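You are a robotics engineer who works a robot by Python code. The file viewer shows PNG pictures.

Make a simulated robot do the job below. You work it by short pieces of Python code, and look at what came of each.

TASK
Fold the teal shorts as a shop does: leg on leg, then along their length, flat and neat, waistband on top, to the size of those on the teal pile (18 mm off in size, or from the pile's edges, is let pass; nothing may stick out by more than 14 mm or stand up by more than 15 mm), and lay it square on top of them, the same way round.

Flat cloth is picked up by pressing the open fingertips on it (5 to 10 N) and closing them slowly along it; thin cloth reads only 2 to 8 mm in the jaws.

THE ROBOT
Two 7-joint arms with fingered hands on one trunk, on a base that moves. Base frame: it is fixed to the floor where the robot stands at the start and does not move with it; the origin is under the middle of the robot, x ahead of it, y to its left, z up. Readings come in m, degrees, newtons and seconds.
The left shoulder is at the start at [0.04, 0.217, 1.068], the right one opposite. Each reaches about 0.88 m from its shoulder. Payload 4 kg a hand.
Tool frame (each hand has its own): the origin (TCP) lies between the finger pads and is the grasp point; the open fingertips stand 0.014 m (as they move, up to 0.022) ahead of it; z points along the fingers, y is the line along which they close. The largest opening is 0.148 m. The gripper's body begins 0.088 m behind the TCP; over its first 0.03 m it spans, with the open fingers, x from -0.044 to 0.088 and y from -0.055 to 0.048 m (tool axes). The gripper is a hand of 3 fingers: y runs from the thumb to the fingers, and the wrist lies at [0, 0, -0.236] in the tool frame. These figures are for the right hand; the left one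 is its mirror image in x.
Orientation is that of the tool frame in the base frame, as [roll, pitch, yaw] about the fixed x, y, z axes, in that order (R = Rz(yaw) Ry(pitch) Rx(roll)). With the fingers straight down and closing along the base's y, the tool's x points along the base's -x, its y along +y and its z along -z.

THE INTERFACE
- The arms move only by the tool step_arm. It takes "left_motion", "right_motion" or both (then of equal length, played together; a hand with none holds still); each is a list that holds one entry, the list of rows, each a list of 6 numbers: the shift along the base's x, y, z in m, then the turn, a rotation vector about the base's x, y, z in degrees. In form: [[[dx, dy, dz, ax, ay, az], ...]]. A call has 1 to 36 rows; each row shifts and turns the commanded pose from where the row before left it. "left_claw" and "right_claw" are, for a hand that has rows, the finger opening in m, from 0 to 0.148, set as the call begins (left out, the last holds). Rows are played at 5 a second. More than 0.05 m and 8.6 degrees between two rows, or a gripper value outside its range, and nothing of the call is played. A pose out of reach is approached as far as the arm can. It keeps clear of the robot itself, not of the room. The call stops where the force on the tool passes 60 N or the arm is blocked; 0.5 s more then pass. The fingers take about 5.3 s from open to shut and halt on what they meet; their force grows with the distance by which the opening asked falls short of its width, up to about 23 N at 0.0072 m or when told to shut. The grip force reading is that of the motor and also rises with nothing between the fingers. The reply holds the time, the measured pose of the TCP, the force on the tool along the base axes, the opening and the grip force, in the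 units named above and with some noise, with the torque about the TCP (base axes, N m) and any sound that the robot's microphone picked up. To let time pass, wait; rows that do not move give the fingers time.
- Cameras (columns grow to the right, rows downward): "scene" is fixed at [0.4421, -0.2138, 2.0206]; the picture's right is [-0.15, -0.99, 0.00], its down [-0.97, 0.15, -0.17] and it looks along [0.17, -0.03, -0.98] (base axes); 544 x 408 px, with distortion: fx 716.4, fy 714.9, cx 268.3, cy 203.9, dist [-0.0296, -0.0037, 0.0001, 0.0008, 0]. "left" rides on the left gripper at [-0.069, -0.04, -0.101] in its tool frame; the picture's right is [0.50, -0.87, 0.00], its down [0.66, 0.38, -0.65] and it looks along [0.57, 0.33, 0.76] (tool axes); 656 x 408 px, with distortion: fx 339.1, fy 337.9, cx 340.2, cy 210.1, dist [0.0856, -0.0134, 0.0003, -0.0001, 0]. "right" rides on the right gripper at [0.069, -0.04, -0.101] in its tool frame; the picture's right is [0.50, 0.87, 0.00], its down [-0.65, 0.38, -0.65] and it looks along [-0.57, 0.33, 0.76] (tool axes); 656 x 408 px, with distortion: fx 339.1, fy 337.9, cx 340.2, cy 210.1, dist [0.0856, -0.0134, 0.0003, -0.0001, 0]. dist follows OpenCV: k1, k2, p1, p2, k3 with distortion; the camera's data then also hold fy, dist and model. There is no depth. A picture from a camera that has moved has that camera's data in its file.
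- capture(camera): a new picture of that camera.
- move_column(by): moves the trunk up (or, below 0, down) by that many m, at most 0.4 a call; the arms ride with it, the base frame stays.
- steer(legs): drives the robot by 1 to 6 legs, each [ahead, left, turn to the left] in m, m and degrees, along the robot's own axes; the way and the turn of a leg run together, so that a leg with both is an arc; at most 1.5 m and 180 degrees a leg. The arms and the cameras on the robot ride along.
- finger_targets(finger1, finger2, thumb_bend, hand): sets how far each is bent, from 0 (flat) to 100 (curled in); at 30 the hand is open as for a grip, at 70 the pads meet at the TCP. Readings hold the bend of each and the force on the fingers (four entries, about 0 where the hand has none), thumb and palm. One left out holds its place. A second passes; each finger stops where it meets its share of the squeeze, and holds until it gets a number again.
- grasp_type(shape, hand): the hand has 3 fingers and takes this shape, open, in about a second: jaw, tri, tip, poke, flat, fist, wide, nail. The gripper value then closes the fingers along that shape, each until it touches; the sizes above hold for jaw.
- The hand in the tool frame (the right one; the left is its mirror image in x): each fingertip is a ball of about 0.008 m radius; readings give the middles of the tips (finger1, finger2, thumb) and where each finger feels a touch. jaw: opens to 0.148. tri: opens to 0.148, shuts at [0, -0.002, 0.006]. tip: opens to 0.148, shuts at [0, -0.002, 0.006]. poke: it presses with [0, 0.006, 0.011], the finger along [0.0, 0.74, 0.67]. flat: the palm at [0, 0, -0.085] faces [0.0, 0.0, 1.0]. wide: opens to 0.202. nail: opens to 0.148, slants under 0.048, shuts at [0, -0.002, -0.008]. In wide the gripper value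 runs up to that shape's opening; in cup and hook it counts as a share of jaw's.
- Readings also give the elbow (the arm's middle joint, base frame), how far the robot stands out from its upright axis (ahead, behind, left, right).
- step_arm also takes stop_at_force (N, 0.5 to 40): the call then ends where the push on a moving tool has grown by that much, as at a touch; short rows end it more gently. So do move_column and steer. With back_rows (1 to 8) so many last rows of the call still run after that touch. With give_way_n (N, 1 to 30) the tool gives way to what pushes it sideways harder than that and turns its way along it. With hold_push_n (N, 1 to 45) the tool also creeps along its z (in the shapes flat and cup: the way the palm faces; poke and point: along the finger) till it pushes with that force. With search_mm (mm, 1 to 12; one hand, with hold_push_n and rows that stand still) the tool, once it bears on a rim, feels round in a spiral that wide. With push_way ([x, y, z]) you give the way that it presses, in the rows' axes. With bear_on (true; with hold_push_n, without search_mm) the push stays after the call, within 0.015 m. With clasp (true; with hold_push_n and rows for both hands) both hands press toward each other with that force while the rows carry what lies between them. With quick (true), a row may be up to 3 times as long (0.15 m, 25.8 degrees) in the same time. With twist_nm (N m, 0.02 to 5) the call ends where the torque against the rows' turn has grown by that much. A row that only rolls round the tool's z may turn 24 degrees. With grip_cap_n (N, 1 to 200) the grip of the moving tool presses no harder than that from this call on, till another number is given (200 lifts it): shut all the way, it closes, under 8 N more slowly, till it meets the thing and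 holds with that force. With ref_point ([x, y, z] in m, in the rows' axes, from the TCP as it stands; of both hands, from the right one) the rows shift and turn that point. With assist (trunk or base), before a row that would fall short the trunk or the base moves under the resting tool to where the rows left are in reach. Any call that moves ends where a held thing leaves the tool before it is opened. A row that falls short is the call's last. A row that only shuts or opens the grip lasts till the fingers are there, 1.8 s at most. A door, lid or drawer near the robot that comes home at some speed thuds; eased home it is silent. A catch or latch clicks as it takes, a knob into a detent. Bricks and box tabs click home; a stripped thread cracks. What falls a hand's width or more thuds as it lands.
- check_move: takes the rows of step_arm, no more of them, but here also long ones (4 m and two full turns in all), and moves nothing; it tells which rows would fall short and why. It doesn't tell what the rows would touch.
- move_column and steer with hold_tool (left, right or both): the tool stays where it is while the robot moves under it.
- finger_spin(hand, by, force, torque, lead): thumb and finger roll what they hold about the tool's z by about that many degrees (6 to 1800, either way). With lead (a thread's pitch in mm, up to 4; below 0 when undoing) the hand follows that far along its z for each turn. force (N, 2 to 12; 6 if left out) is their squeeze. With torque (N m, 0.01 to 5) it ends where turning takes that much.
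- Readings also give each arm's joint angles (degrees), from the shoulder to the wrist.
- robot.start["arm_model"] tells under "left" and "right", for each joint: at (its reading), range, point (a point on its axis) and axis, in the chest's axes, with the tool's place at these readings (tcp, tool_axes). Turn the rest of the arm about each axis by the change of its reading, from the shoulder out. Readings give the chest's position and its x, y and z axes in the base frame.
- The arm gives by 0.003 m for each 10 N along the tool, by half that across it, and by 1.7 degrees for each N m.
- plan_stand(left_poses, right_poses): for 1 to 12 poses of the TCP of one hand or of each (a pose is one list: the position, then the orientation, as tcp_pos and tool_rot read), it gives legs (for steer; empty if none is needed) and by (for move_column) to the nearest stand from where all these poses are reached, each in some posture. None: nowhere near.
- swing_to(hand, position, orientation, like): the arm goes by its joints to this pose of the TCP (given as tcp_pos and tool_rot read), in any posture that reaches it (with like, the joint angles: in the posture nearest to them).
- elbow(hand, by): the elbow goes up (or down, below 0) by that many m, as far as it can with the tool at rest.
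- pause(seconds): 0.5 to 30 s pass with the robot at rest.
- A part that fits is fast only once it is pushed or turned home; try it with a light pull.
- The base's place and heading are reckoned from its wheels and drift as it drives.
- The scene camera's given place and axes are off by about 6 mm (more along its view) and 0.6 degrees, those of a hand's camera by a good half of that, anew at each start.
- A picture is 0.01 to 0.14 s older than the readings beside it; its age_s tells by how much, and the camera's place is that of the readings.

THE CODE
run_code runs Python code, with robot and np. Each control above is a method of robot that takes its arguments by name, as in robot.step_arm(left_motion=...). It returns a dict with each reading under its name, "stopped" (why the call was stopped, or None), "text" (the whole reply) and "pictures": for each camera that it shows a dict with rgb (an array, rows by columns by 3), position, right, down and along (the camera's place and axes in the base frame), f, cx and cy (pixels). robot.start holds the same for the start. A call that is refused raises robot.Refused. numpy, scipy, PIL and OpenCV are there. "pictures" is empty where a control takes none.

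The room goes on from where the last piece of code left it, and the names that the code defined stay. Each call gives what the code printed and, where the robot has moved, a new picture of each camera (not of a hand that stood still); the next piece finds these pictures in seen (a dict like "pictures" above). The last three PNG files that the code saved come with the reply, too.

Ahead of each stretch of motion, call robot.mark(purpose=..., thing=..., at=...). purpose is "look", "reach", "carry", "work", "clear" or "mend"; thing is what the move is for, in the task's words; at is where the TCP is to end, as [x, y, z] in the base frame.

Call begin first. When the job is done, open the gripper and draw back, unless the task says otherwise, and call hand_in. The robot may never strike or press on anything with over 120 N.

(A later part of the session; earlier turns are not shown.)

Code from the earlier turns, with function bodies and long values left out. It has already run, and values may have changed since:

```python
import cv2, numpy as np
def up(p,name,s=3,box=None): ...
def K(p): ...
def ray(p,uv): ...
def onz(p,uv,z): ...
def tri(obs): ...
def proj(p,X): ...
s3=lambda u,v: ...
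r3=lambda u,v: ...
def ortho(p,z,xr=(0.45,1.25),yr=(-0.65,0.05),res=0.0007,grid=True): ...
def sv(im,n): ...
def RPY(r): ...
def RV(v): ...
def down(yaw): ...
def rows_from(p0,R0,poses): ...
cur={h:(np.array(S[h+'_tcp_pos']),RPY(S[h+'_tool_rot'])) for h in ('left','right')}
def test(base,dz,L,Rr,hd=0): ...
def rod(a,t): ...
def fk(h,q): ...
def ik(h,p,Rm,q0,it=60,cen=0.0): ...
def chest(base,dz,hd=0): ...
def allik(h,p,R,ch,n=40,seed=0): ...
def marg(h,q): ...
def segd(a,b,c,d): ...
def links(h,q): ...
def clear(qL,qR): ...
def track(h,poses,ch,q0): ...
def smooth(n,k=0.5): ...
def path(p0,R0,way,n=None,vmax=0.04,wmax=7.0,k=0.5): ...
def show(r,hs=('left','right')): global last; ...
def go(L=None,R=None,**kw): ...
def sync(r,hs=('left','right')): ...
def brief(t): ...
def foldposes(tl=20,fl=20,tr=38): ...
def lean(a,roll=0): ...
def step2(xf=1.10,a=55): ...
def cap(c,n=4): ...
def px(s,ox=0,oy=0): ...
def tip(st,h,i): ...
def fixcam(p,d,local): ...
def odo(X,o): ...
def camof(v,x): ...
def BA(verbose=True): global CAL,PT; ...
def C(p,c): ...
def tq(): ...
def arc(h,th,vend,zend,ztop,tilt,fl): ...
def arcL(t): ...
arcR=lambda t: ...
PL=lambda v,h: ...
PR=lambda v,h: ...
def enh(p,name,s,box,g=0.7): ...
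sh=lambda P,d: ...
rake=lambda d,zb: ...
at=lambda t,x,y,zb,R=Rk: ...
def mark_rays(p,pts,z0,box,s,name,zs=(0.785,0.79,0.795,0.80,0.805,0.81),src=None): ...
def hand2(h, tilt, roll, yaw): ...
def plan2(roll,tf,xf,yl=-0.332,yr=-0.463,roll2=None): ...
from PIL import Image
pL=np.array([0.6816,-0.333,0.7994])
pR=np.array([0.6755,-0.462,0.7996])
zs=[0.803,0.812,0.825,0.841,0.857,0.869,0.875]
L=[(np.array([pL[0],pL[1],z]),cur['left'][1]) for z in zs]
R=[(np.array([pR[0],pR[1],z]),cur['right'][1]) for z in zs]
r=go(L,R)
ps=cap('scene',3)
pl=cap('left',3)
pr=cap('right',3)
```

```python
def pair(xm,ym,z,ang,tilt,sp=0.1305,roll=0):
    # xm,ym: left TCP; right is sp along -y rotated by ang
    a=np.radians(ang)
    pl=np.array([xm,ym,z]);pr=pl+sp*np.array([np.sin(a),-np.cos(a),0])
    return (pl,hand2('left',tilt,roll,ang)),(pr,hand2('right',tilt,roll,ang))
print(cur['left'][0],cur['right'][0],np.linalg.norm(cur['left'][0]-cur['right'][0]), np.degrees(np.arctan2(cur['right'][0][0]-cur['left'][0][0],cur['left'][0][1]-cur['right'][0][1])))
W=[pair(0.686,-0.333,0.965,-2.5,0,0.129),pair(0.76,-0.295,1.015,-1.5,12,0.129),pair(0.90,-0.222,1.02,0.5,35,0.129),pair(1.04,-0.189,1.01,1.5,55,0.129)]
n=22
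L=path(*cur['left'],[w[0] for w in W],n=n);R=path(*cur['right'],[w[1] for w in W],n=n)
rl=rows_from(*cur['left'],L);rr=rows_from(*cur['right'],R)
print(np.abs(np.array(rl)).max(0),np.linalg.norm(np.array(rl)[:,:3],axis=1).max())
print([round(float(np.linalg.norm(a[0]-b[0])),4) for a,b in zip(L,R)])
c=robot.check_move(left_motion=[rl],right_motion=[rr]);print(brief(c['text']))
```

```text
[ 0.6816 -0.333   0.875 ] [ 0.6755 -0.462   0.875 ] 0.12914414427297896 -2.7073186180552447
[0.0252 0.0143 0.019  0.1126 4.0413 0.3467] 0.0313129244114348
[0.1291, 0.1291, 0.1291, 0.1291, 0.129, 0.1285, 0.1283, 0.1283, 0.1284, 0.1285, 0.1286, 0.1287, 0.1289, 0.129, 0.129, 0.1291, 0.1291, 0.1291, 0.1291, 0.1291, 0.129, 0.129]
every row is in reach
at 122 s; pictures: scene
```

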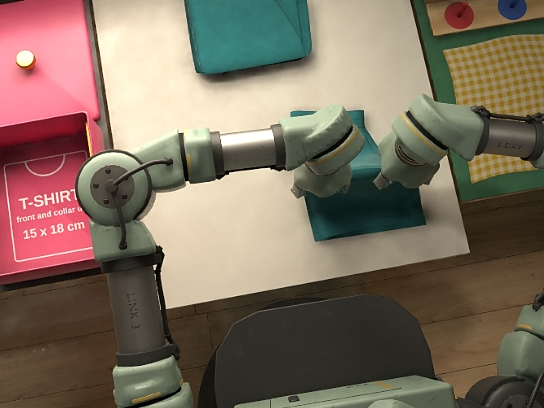

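```python
W=[pair(0.686,-0.333,0.965,-2.5,0,0.129),pair(0.76,-0.292,1.015,-1.4,12,0.129),pair(0.89,-0.218,1.02,0.6,34,0.129),pair(1.01,-0.189,1.015,1.5,50,0.129)]
n=22
L=path(*cur['left'],[w[0] for w in W],n=n);R=path(*cur['right'],[w[1] for w in W],n=n)
r=go(L,R);tq()
ps=cap('scene',3); pl=cap('left',3); pr=cap('right',3)
up(ps,'a.png',2);up(pl,'b.png',2);up(pr,'c.png',2)
```

```text
t 128.2 stopped None base [0.2554, -0.2845, 0.3] chest [0.2587, -0.2857, 1.0656]
left [1.0079, -0.1882, 1.013] [-130.8, 0.4, -88.4] F [-0.5, 0.9, 1.0] w 0.0081 gf 0.0 bend [68.0, 68.0, 68.0] ff [0.1, 0.1, 0.0, 0.0, 0.0, 0.1]
   tips [[-0.0079, 0.0057, 0.0061], [0.0083, 0.0076, 0.0056], [0.0006, -0.0149, 0.0071]] q [105.6, 17.3, -98.5, 72.7, -140.3, 77.3, 43.3] elb [0.636, 0.013, 1.159]
right [1.0118, -0.318, 1.014] [-130.6, -0.6, -88.7] F [0.5, -0.3, 0.8] w 0.0089 gf 0.0 bend [68.0, 69.0, 68.0] ff [0.0, 0.1, 0.0, 0.0, 0.0, 0.0]
   tips [[0.0079, 0.0064, 0.0063], [-0.0083, 0.0072, 0.0061], [-0.0001, -0.015, 0.0063]] q [101.9, 10.3, -91.4, 66.7, -145.6, 81.3, 38.6] elb [0.651, -0.536, 1.141]
[[-0.5, 0.9, 1.0], [-0.11, 0.2, -0.14], [0.5, -0.3, 0.8], [0.06, 0.2, 0.08]]
at 129 s; pictures: scene, right, left, a.png, b.png, c.png
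```

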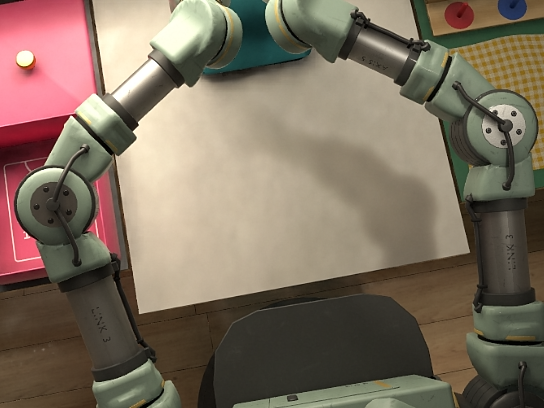

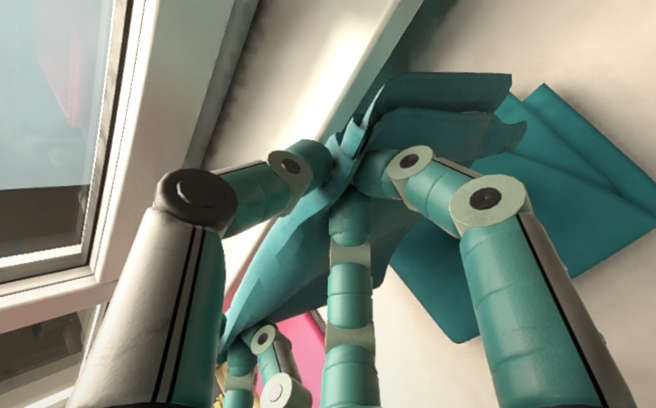

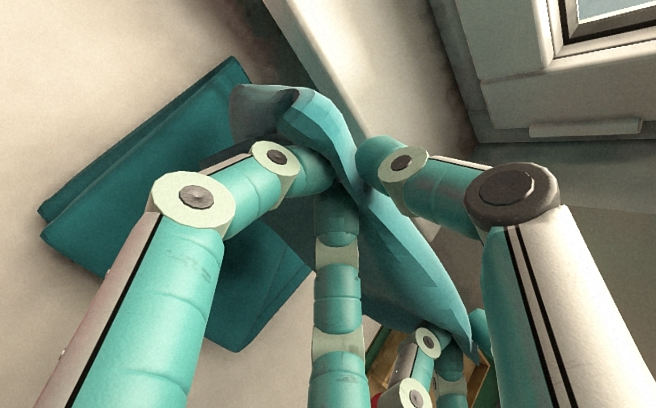

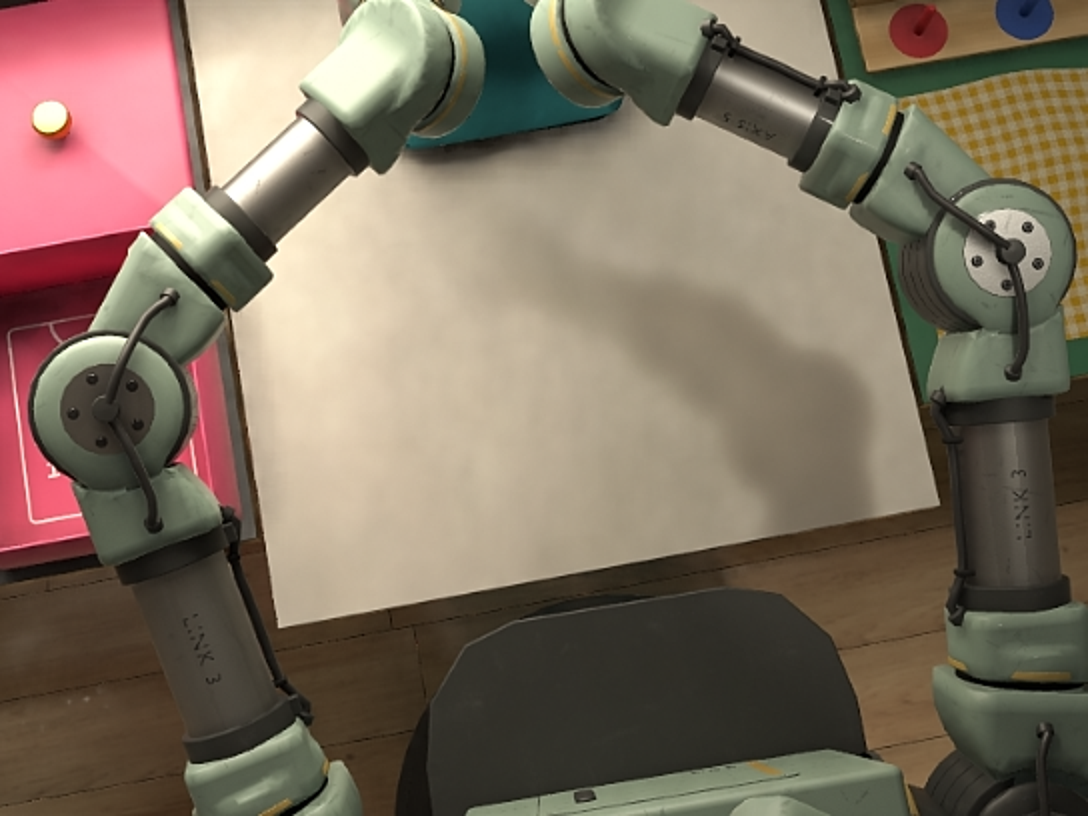

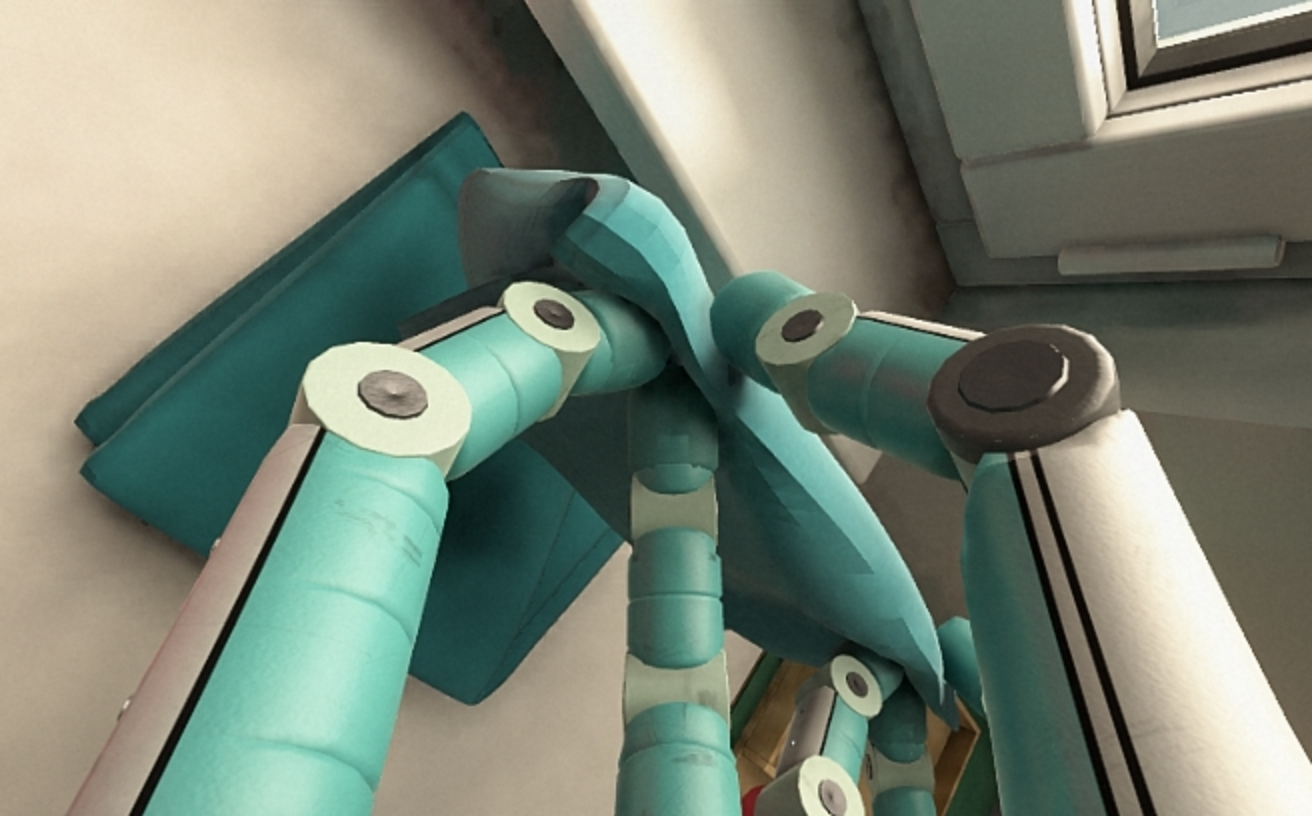

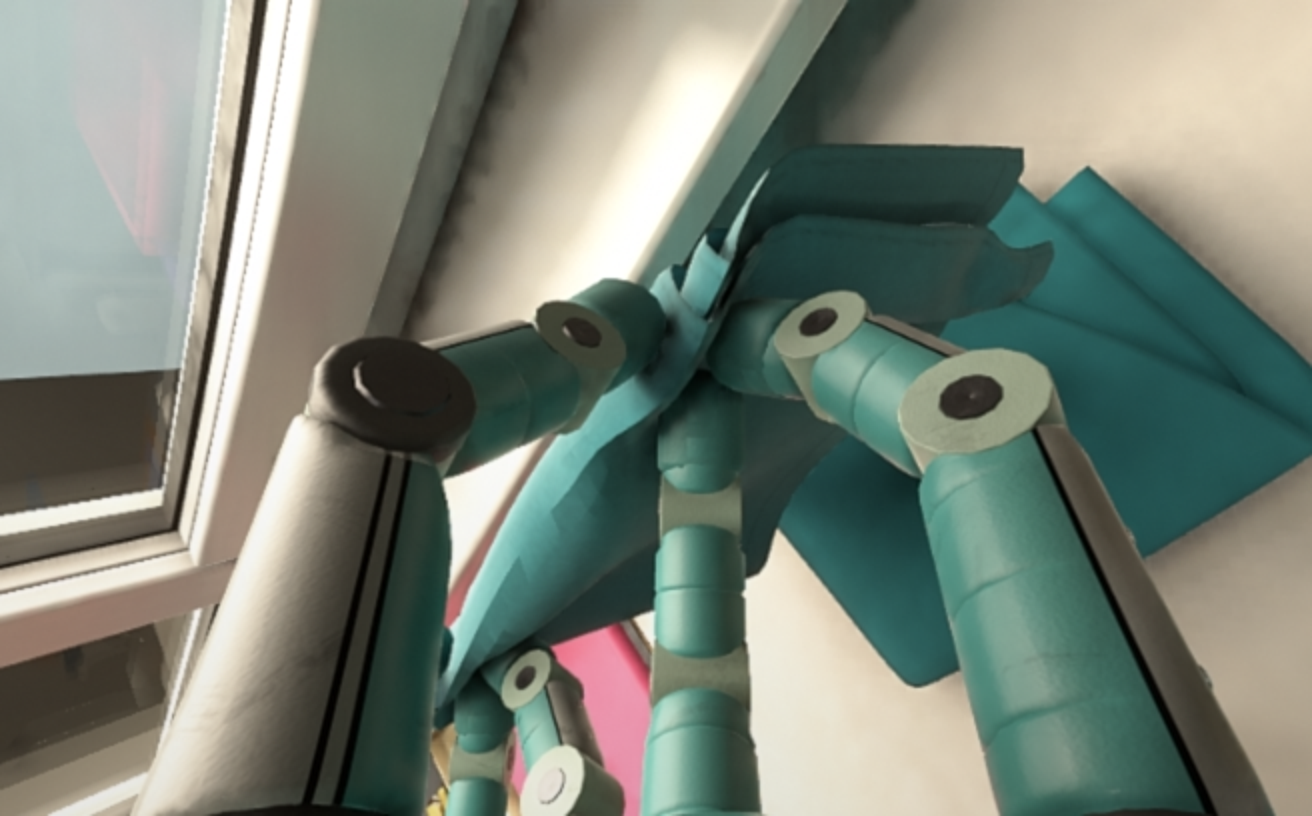

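```python
PL1=C(pl,'left');PR1=C(pr,'right');st1=dict(last)
enh(pl,'a.png',4,(150,40,400,300));enh(pr,'b.png',4,(300,40,580,320))
p2=px(2)
def along(cam,uv,zs):
    for z in zs: print('   z',z,onz(cam,uv,z).round(4))
for nm,cam,uv in (('waistL',PL1,p2(478,172)),('hemL',PL1,p2(400,328)),('hemR1',PR1,p2(1022,150)),('hemR2',PR1,p2(1052,243)),('R:left end',PR1,p2(762,572))):
    print(nm);along(cam,uv,[0.84,0.86,0.88,0.90,0.92])
print('pile');
for nm,cam,uv in (('farL',PL1,p2(465,112)),('nearL1',PL1,p2(77,418)),('nearL2',PL1,p2(80,472)),('nearR',PL1,p2(472,703)),('hem',PR1,p2(1088,167)),('nearL',PR1,p2(915,686))):
    print(nm,[onz(cam,uv,z).round(4) for z in (0.785,0.80)])
print(PL1['position'],PR1['position'])
```

```text
waistL
   z 0.84 [ 1.0819 -0.1714  0.84  ]
   z 0.86 [ 1.0724 -0.168   0.86  ]
   z 0.88 [ 1.0629 -0.1646  0.88  ]
   z 0.9 [ 1.0535 -0.1611  0.9   ]
   z 0.92 [ 1.044  -0.1577  0.92  ]
hemL
   z 0.84 [ 1.0173 -0.1946  0.84  ]
   z 0.86 [ 1.0127 -0.1894  0.86  ]
   z 0.88 [ 1.0081 -0.1843  0.88  ]
   z 0.9 [ 1.0035 -0.1791  0.9   ]
   z 0.92 [ 0.9989 -0.1739  0.92  ]
hemR1
   z 0.84 [ 1.0553 -0.3711  0.84  ]
   z 0.86 [ 1.0485 -0.3723  0.86  ]
   z 0.88 [ 1.0418 -0.3735  0.88  ]
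   z 0.9 [ 1.0351 -0.3747  0.9   ]
   z 0.92 [ 1.0284 -0.3758  0.92  ]
hemR2
   z 0.84 [ 1.0241 -0.3562  0.84  ]
   z 0.86 [ 1.0196 -0.3585  0.86  ]
   z 0.88 [ 1.0152 -0.3608  0.88  ]
   z 0.9 [ 1.0108 -0.3631  0.9   ]
   z 0.92 [ 1.0064 -0.3653  0.92  ]
R:left end
   z 0.84 [ 1.0036 -0.1641  0.84  ]
   z 0.86 [ 1.0007 -0.1804  0.86  ]
   z 0.88 [ 0.9978 -0.1968  0.88  ]
   z 0.9 [ 0.9948 -0.2132  0.9   ]
   z 0.92 [ 0.9919 -0.2295  0.92  ]
pile
farL [array([ 1.1209, -0.1588,  0.785 ]), array([ 1.1132, -0.1572,  0.8   ])]
nearL1 [array([ 0.929 , -0.1611,  0.785 ]), array([ 0.9303, -0.1595,  0.8   ])]
nearL2 [array([ 0.9156, -0.1747,  0.785 ]), array([ 0.9175, -0.1725,  0.8   ])]
nearR [array([ 0.9215, -0.374 ,  0.785 ]), array([ 0.9232, -0.3624,  0.8   ])]
hem [array([ 1.0487, -0.3772,  0.785 ]), array([ 1.0448, -0.3777,  0.8   ])]
nearL [array([ 0.9181, -0.1582,  0.785 ]), array([ 0.9202, -0.1687,  0.8   ])]
[ 0.9562 -0.1262  1.1051] [ 0.9637 -0.3873  1.113 ]
at 129 s; pictures: a.png, b.png
```

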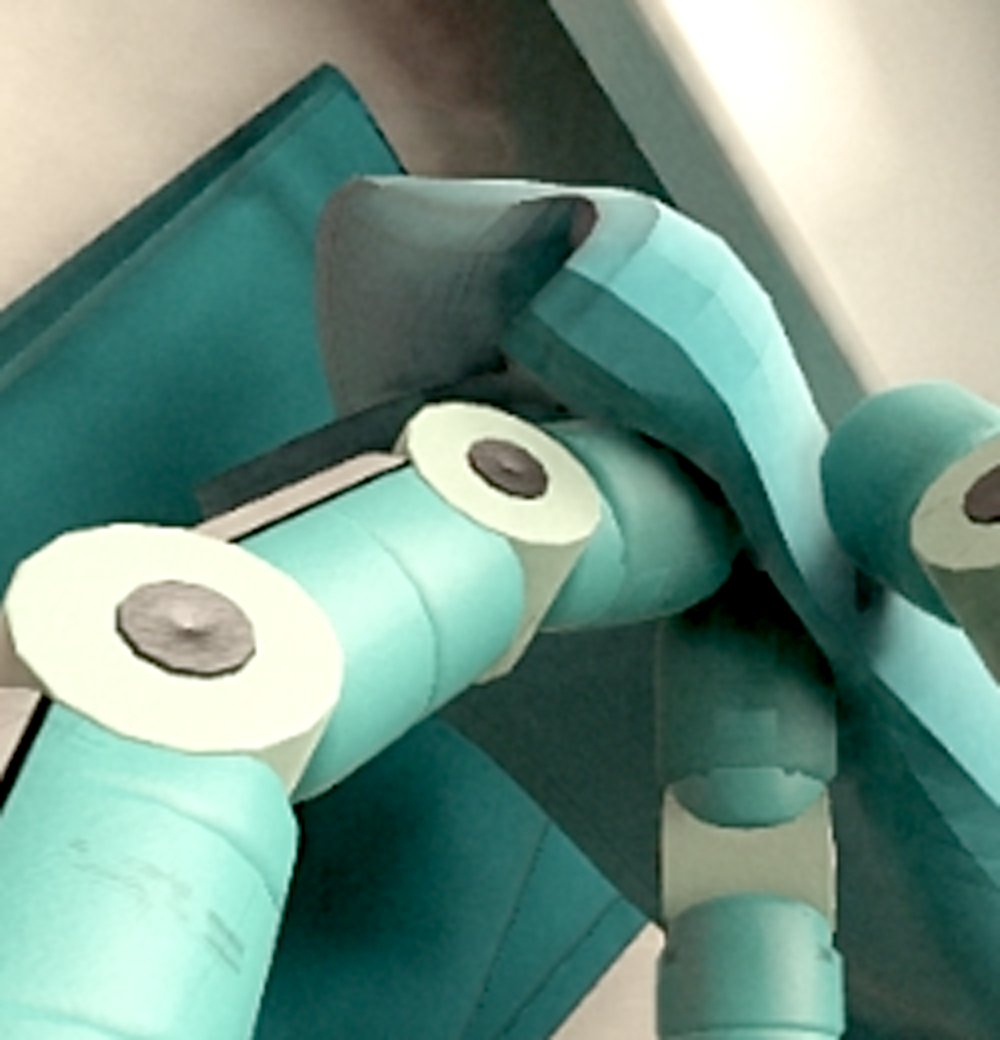

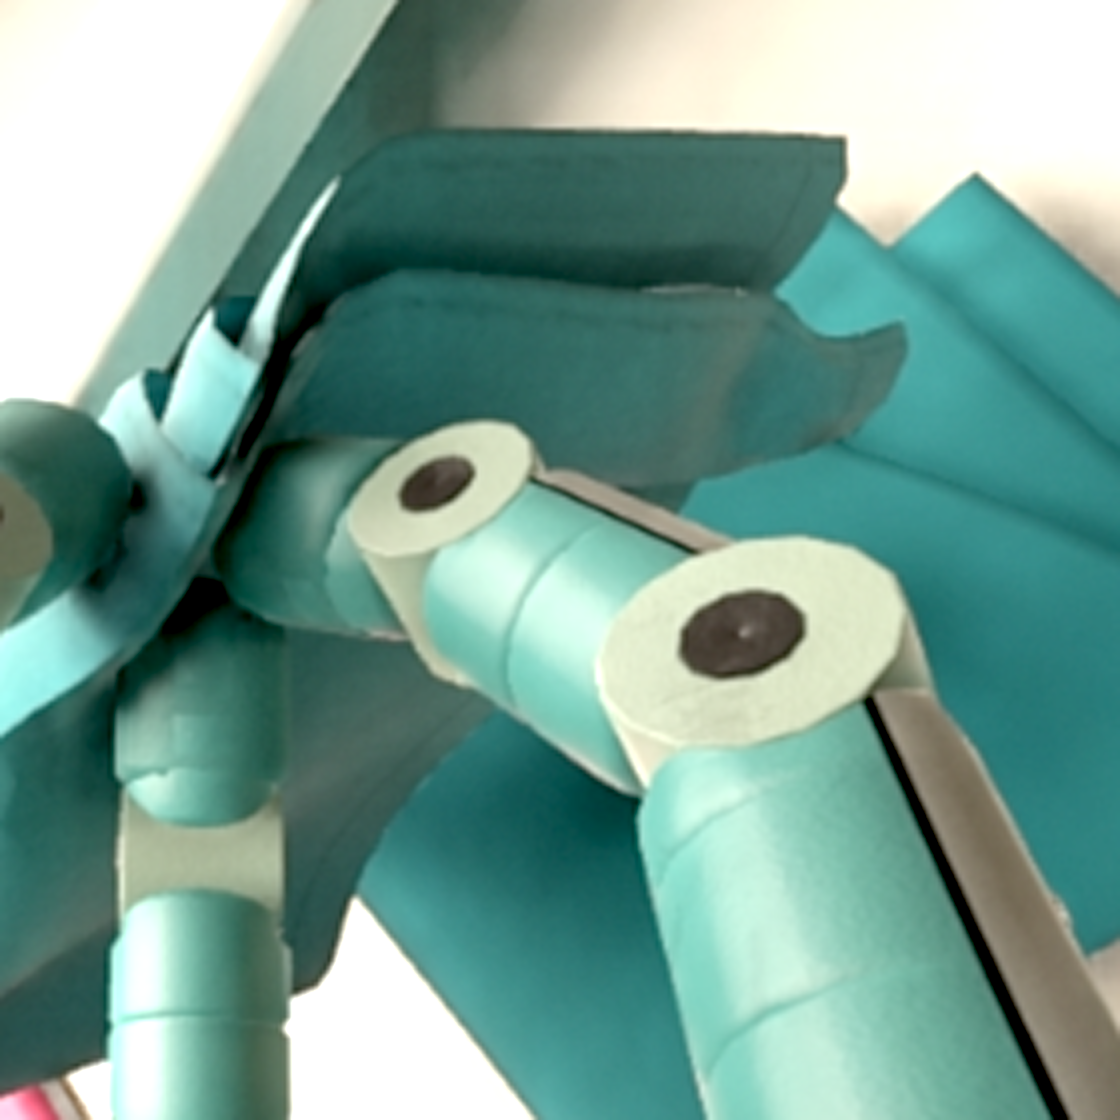

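```python
print(tri([(PL1,p2(400,328)),(PR1,p2(762,572))]))
W=[pair(1.07,-0.188,0.995,1.5,55,0.129),pair(1.095,-0.187,0.965,1.5,57,0.129),pair(1.085,-0.187,0.94,1.5,55,0.129),pair(1.05,-0.188,0.915,1.5,53,0.129),pair(1.0,-0.189,0.875,1.5,50,0.129),pair(0.96,-0.19,0.84,1.5,48,0.129),pair(0.938,-0.191,0.822,1.5,47,0.129)]
n=30
L=path(*cur['left'],[w[0] for w in W],n=n);R=path(*cur['right'],[w[1] for w in W],n=n)
rl=rows_from(*cur['left'],L);rr=rows_from(*cur['right'],R)
c=robot.check_move(left_motion=[rl],right_motion=[rr]);print(brief(c['text']))
for h in ('left','right'):
    print(h,[tip(last,h,i).round(4) for i in range(3)])
```

```text
(array([ 1.0048, -0.187 ,  0.8697]), [0.0055, 0.0055])
every row is in reach
left [array([ 1.0086, -0.1802,  1.0048]), array([ 1.0074, -0.1965,  1.0035]), array([ 1.023 , -0.1884,  1.0196])]
right [array([ 1.0126, -0.326 ,  1.0051]), array([ 1.0116, -0.3098,  1.0045]), array([ 1.0263, -0.3175,  1.0213])]
at 129 s; pictures: scene
```

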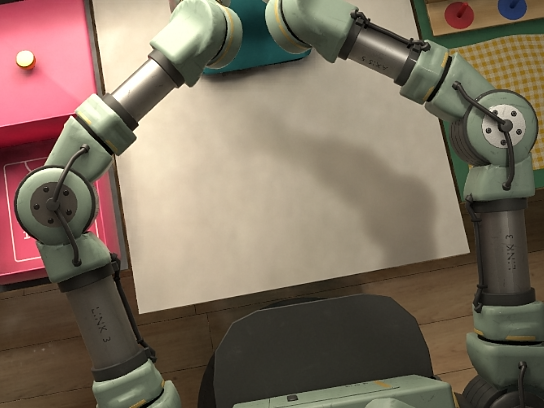

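```python
W=[pair(1.06,-0.188,0.995,1.5,54,0.129),pair(1.09,-0.187,0.963,1.5,57,0.129)]
n=9
L=path(*cur['left'],[w[0] for w in W],n=n);R=path(*cur['right'],[w[1] for w in W],n=n)
r=go(L,R);tq()
pl=cap('left',3); pr=cap('right',3)
up(pl,'b.png',2);up(pr,'c.png',2)
PL2=C(pl,'left');PR2=C(pr,'right')
```

```text
t 131.8 stopped None base [0.2554, -0.2845, 0.3] chest [0.2591, -0.2857, 1.0664]
left [1.0883, -0.186, 0.9614] [-123.8, 0.2, -88.3] F [-0.4, 1.1, 1.0] w 0.0078 gf 0.0 bend [68.0, 68.0, 68.0] ff [0.0, 0.1, 0.0, 0.0, 0.0, 0.0]
   tips [[-0.0079, 0.0057, 0.0061], [0.0083, 0.0076, 0.0056], [0.0006, -0.0149, 0.0071]] q [95.2, 9.7, -96.0, 50.8, -144.9, 60.0, 43.1] elb [0.655, -0.035, 1.097]
right [1.0919, -0.3169, 0.9618] [-123.6, -0.5, -88.7] F [0.7, 0.1, 1.4] w 0.0085 gf 0.1 bend [69.0, 69.0, 68.0] ff [0.0, 0.0, 0.0, 0.0, 0.1, 0.0]
   tips [[0.0079, 0.0064, 0.0063], [-0.0083, 0.0072, 0.0061], [-0.0001, -0.015, 0.0063]] q [93.5, 1.3, -92.0, 41.7, -145.7, 59.6, 38.8] elb [0.659, -0.479, 1.089]
[[-0.4, 1.1, 1.0], [-0.12, 0.22, -0.19], [0.7, 0.1, 1.4], [-0.01, 0.29, 0.03]]
at 132 s; pictures: scene, right, left, b.png, c.png
```

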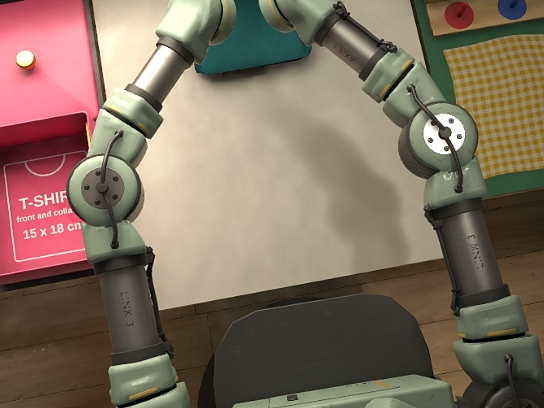

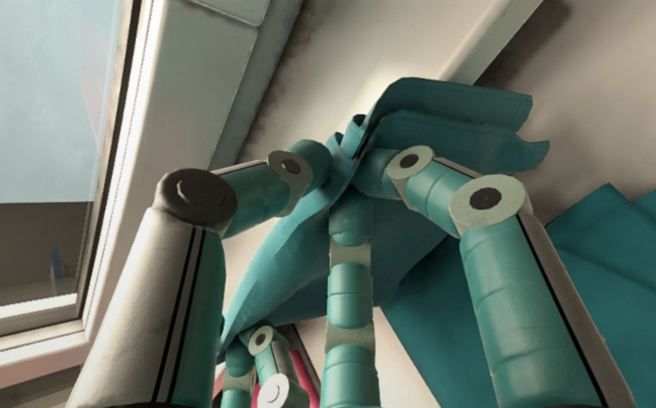

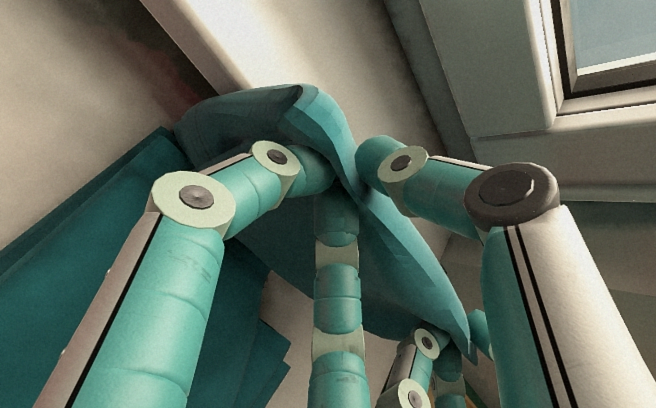

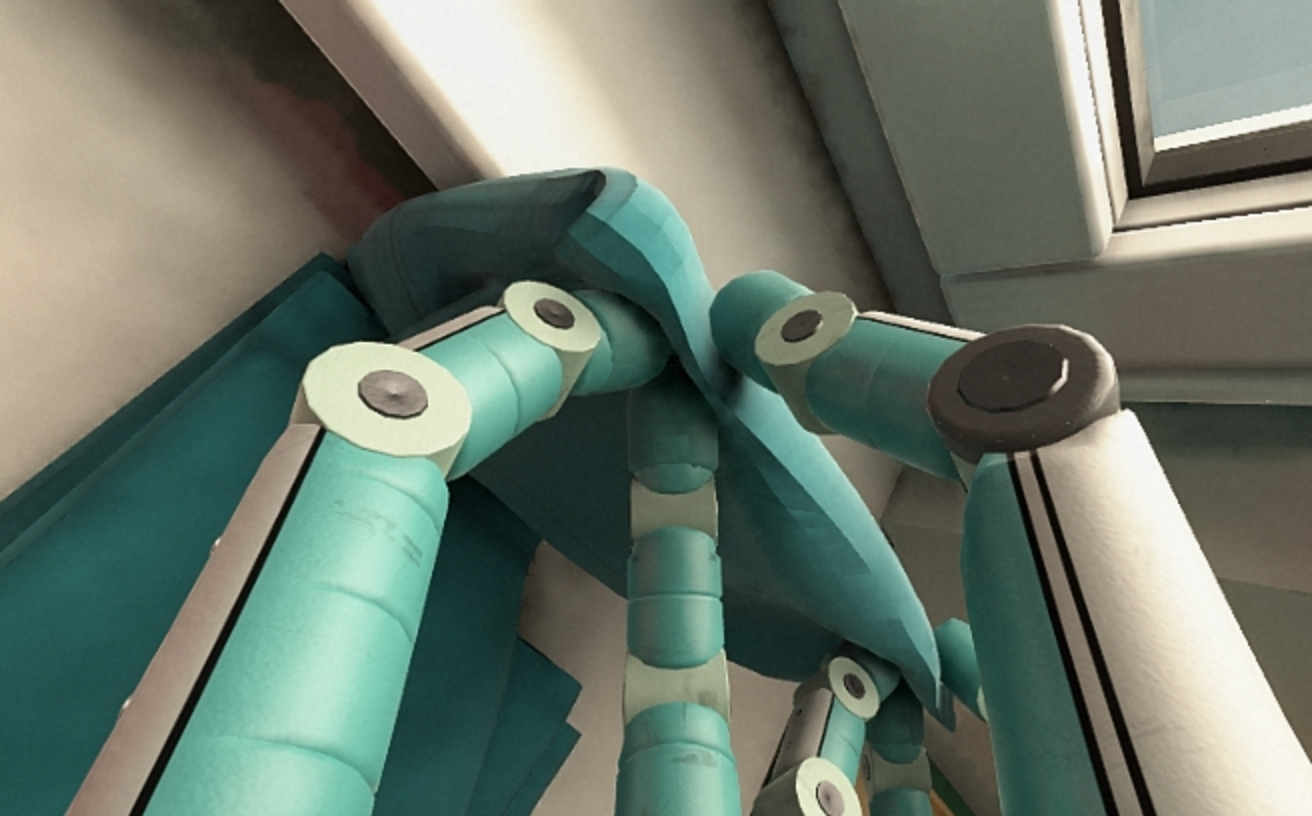

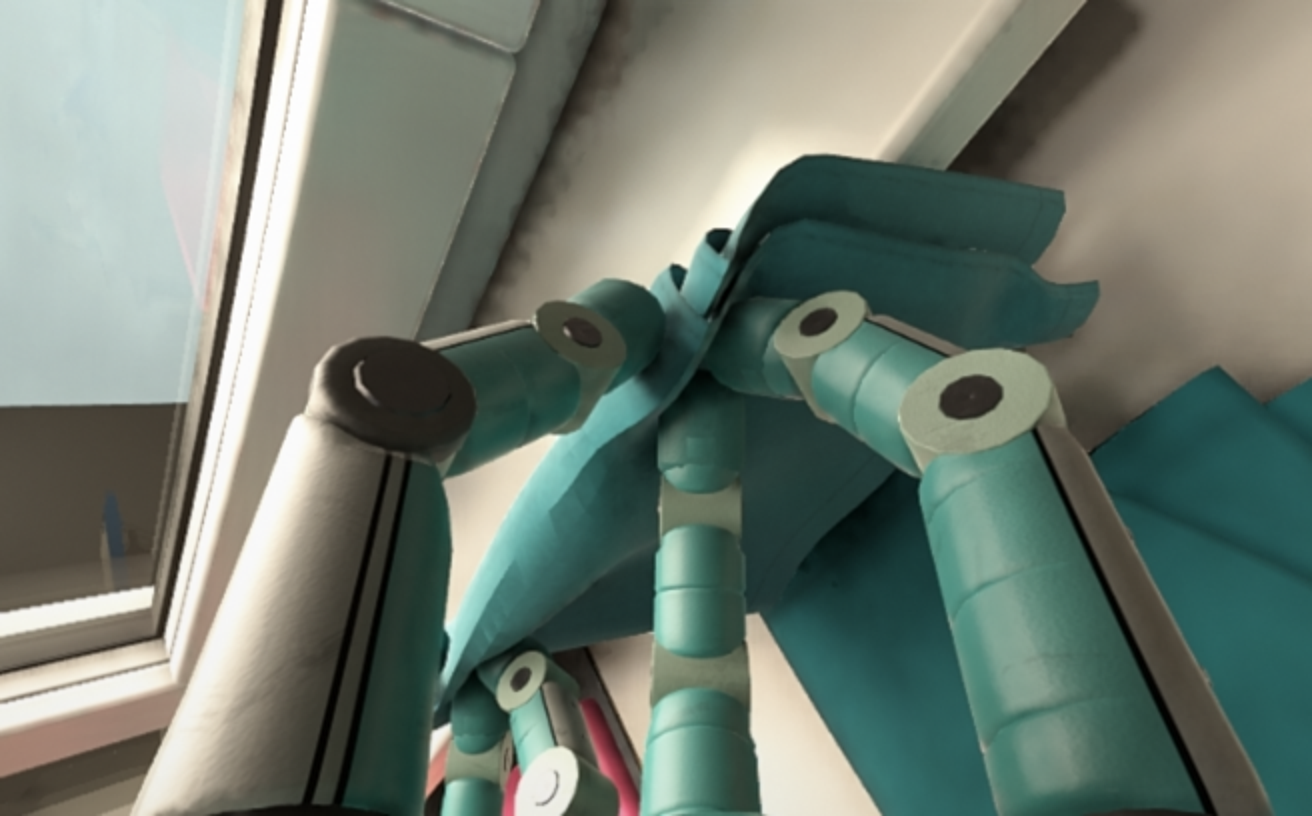

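```python
enh(pl,'a.png',5,(130,60,350,290),g=0.6);enh(pr,'b.png',4,(300,60,600,360),g=0.6)
for nm,cam,uv in (('waistL',PL2,p2(347,260)),('waistL2',PL2,p2(392,338)),('hemR1',PR2,p2(1063,192)),('hemR2',PR2,p2(1097,283)),('R:left end',PR2,p2(765,612))):
    print(nm);along(cam,uv,[0.79,0.80,0.81,0.82,0.84,0.86])
for nm,cam,uv in (('farL',PL2,p2(323,253)),('hemtop',PR2,p2(1218,368)),('hemtop',PL2,p2(581,687)),('hemlow',PL2,p2(580,733))):
    print(nm,[onz(cam,uv,z).round(4) for z in (0.785,0.80)])
print(tri([(PL1,p2(465,112)),(PL2,p2(323,253))]), tri([(PR2,p2(1218,368)),(PL2,p2(581,687))]))
```

```text
waistL
   z 0.79 [ 1.1228 -0.1639  0.79  ]
   z 0.8 [ 1.119  -0.1623  0.8   ]
   z 0.81 [ 1.1152 -0.1608  0.81  ]
   z 0.82 [ 1.1114 -0.1592  0.82  ]
   z 0.84 [ 1.1038 -0.1561  0.84  ]
   z 0.86 [ 1.0963 -0.153   0.86  ]
waistL2
   z 0.79 [ 1.1143 -0.193   0.79  ]
   z 0.8 [ 1.1108 -0.1903  0.8   ]
   z 0.81 [ 1.1074 -0.1876  0.81  ]
   z 0.82 [ 1.1039 -0.185   0.82  ]
   z 0.84 [ 1.097  -0.1796  0.84  ]
   z 0.86 [ 1.0901 -0.1742  0.86  ]
hemR1
   z 0.79 [ 1.136  -0.3675  0.79  ]
   z 0.8 [ 1.132  -0.3682  0.8   ]
   z 0.81 [ 1.1281 -0.3689  0.81  ]
   z 0.82 [ 1.1241 -0.3697  0.82  ]
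   z 0.84 [ 1.1163 -0.3711  0.84  ]
   z 0.86 [ 1.1084 -0.3726  0.86  ]
hemR2
   z 0.79 [ 1.1045 -0.3544  0.79  ]
   z 0.8 [ 1.1017 -0.3556  0.8   ]
   z 0.81 [ 1.099  -0.3569  0.81  ]
   z 0.82 [ 1.0963 -0.3581  0.82  ]
   z 0.84 [ 1.0908 -0.3605  0.84  ]
   z 0.86 [ 1.0853 -0.3629  0.86  ]
R:left end
   z 0.79 [ 1.0883 -0.1516  0.79  ]
   z 0.8 [ 1.0861 -0.1605  0.8   ]
   z 0.81 [ 1.084  -0.1694  0.81  ]
   z 0.82 [ 1.0819 -0.1783  0.82  ]
   z 0.84 [ 1.0776 -0.1961  0.84  ]
   z 0.86 [ 1.0733 -0.2139  0.86  ]
farL [array([ 1.1201, -0.1583,  0.785 ]), array([ 1.1147, -0.1563,  0.8   ])]
hemtop [array([ 1.0622, -0.3579,  0.785 ]), array([ 1.0605, -0.3595,  0.8   ])]
hemtop [array([ 1.0613, -0.3752,  0.785 ]), array([ 1.0593, -0.3608,  0.8   ])]
hemlow [array([ 1.0451, -0.3907,  0.785 ]), array([ 1.044 , -0.3754,  0.8   ])]
(array([ 1.1188, -0.158 ,  0.789 ]), [0.0003, 0.0003]) (array([ 1.0598, -0.3597,  0.8012]), [0.0006, 0.0006])
at 132 s; pictures: a.png, b.png
```

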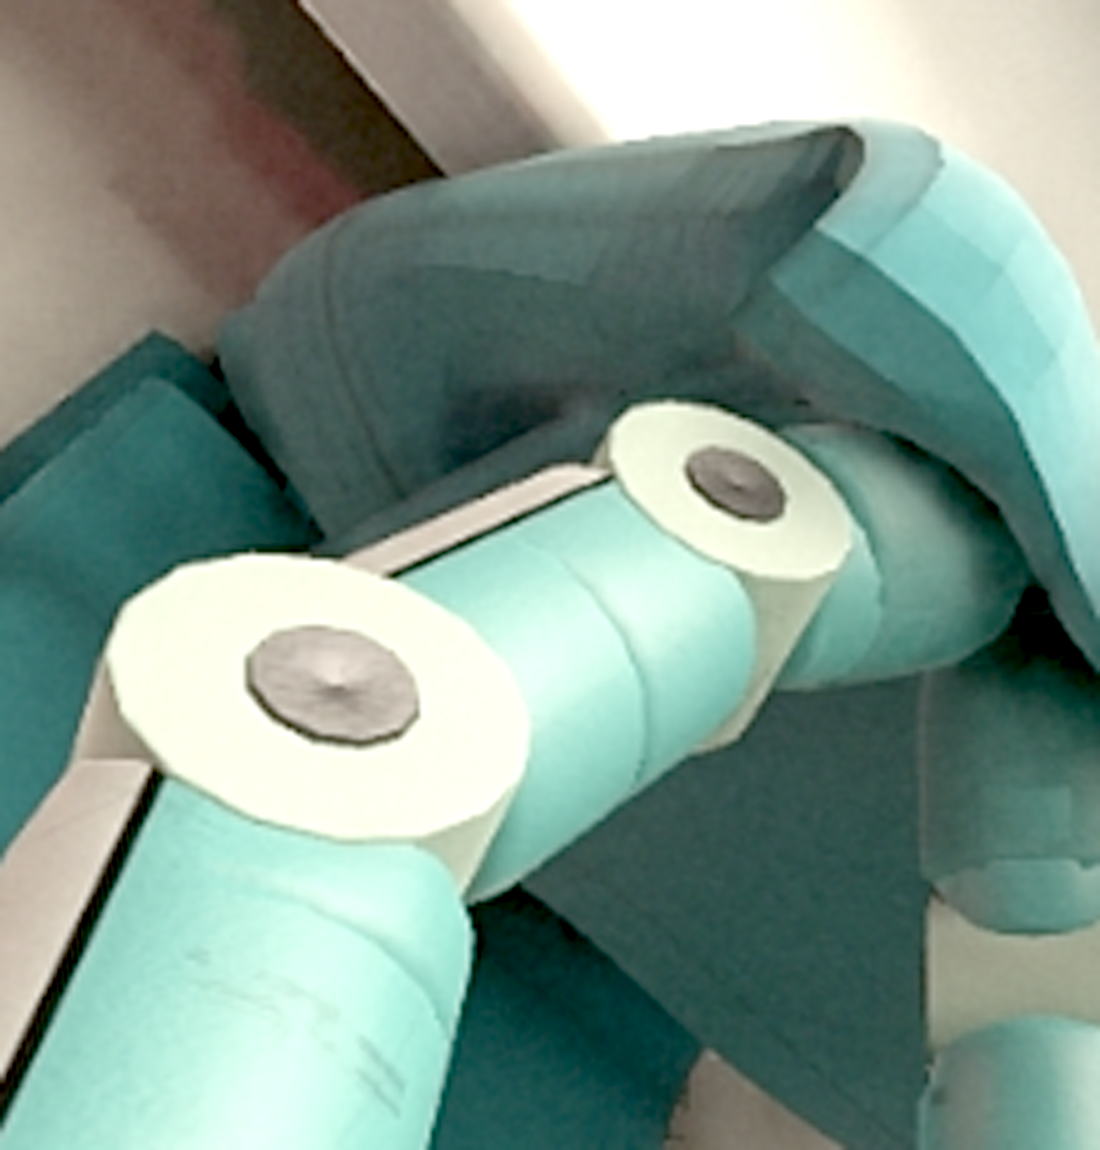

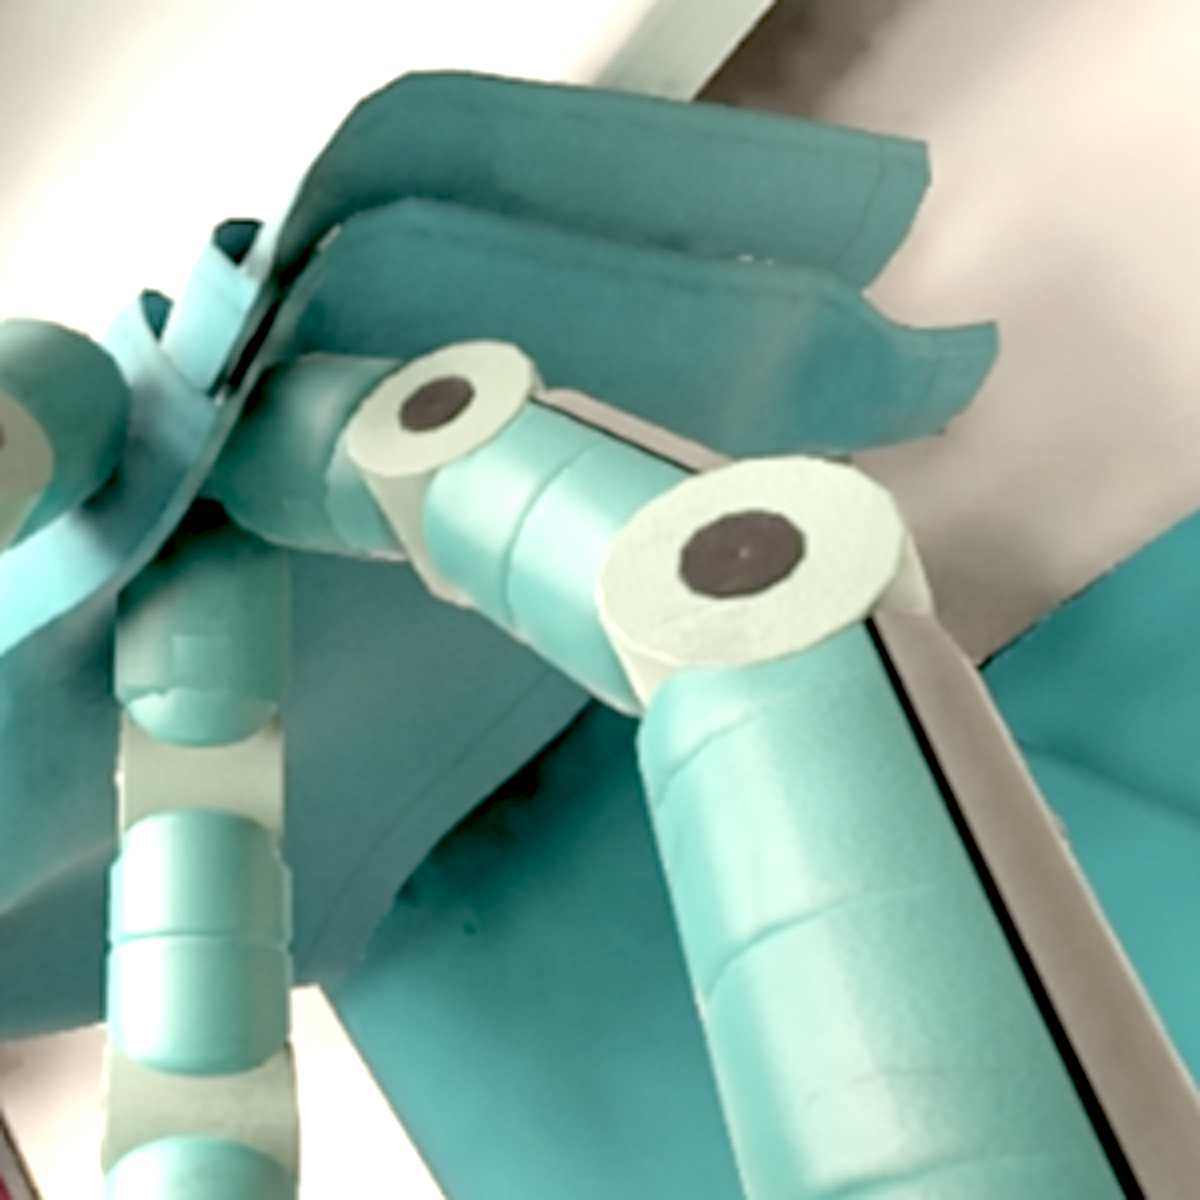

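```python
W=[pair(1.083,-0.187,0.95,1.5,57,0.129),pair(1.057,-0.188,0.933,1.5,56,0.129),pair(1.022,-0.189,0.908,1.5,54,0.129)]
n=10
L=path(*cur['left'],[w[0] for w in W],n=n);R=path(*cur['right'],[w[1] for w in W],n=n)
c=robot.check_move(left_motion=[rows_from(*cur['left'],L)],right_motion=[rows_from(*cur['right'],R)]);print(brief(c['text']))
if 'every row' in c['text']:
    r=go(L,R);tq()
    pl=cap('left',3); pr=cap('right',3)
    up(pl,'b.png',2);up(pr,'c.png',2)
    PL3=C(pl,'left');PR3=C(pr,'right')
```

```text
every row is in reach
t 135.6 stopped None base [0.2554, -0.2845, 0.3] chest [0.2586, -0.2857, 1.0666]
left [1.0197, -0.1876, 0.9068] [-126.5, 0.3, -88.3] F [-0.1, 0.0, 1.4] w 0.0078 gf 0.0 bend [68.0, 68.0, 68.0] ff [0.0, 0.0, 0.1, 0.0, 0.1, 0.1]
   tips [[-0.0079, 0.0057, 0.0061], [0.0083, 0.0076, 0.0056], [0.0006, -0.0149, 0.0071]] q [93.9, 18.1, -100.4, 75.5, -156.0, 70.3, 57.1] elb [0.647, 0.018, 1.086]
right [1.0229, -0.3185, 0.9073] [-126.5, -0.3, -88.6] F [1.0, 0.2, 1.6] w 0.0085 gf 0.0 bend [69.0, 69.0, 68.0] ff [0.0, 0.0, 0.0, 0.1, 0.0, 0.1]
   tips [[0.0079, 0.0064, 0.0063], [-0.0083, 0.0072, 0.0061], [-0.0001, -0.015, 0.0063]] q [95.2, 10.8, -103.1, 70.0, -152.7, 67.9, 58.5] elb [0.657, -0.54, 1.093]
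[[-0.1, 0.0, 1.4], [-0.02, 0.25, -0.04], [1.0, 0.2, 1.6], [0.02, 0.32, 0.04]]
at 136 s; pictures: scene, right, left, b.png, c.png
```

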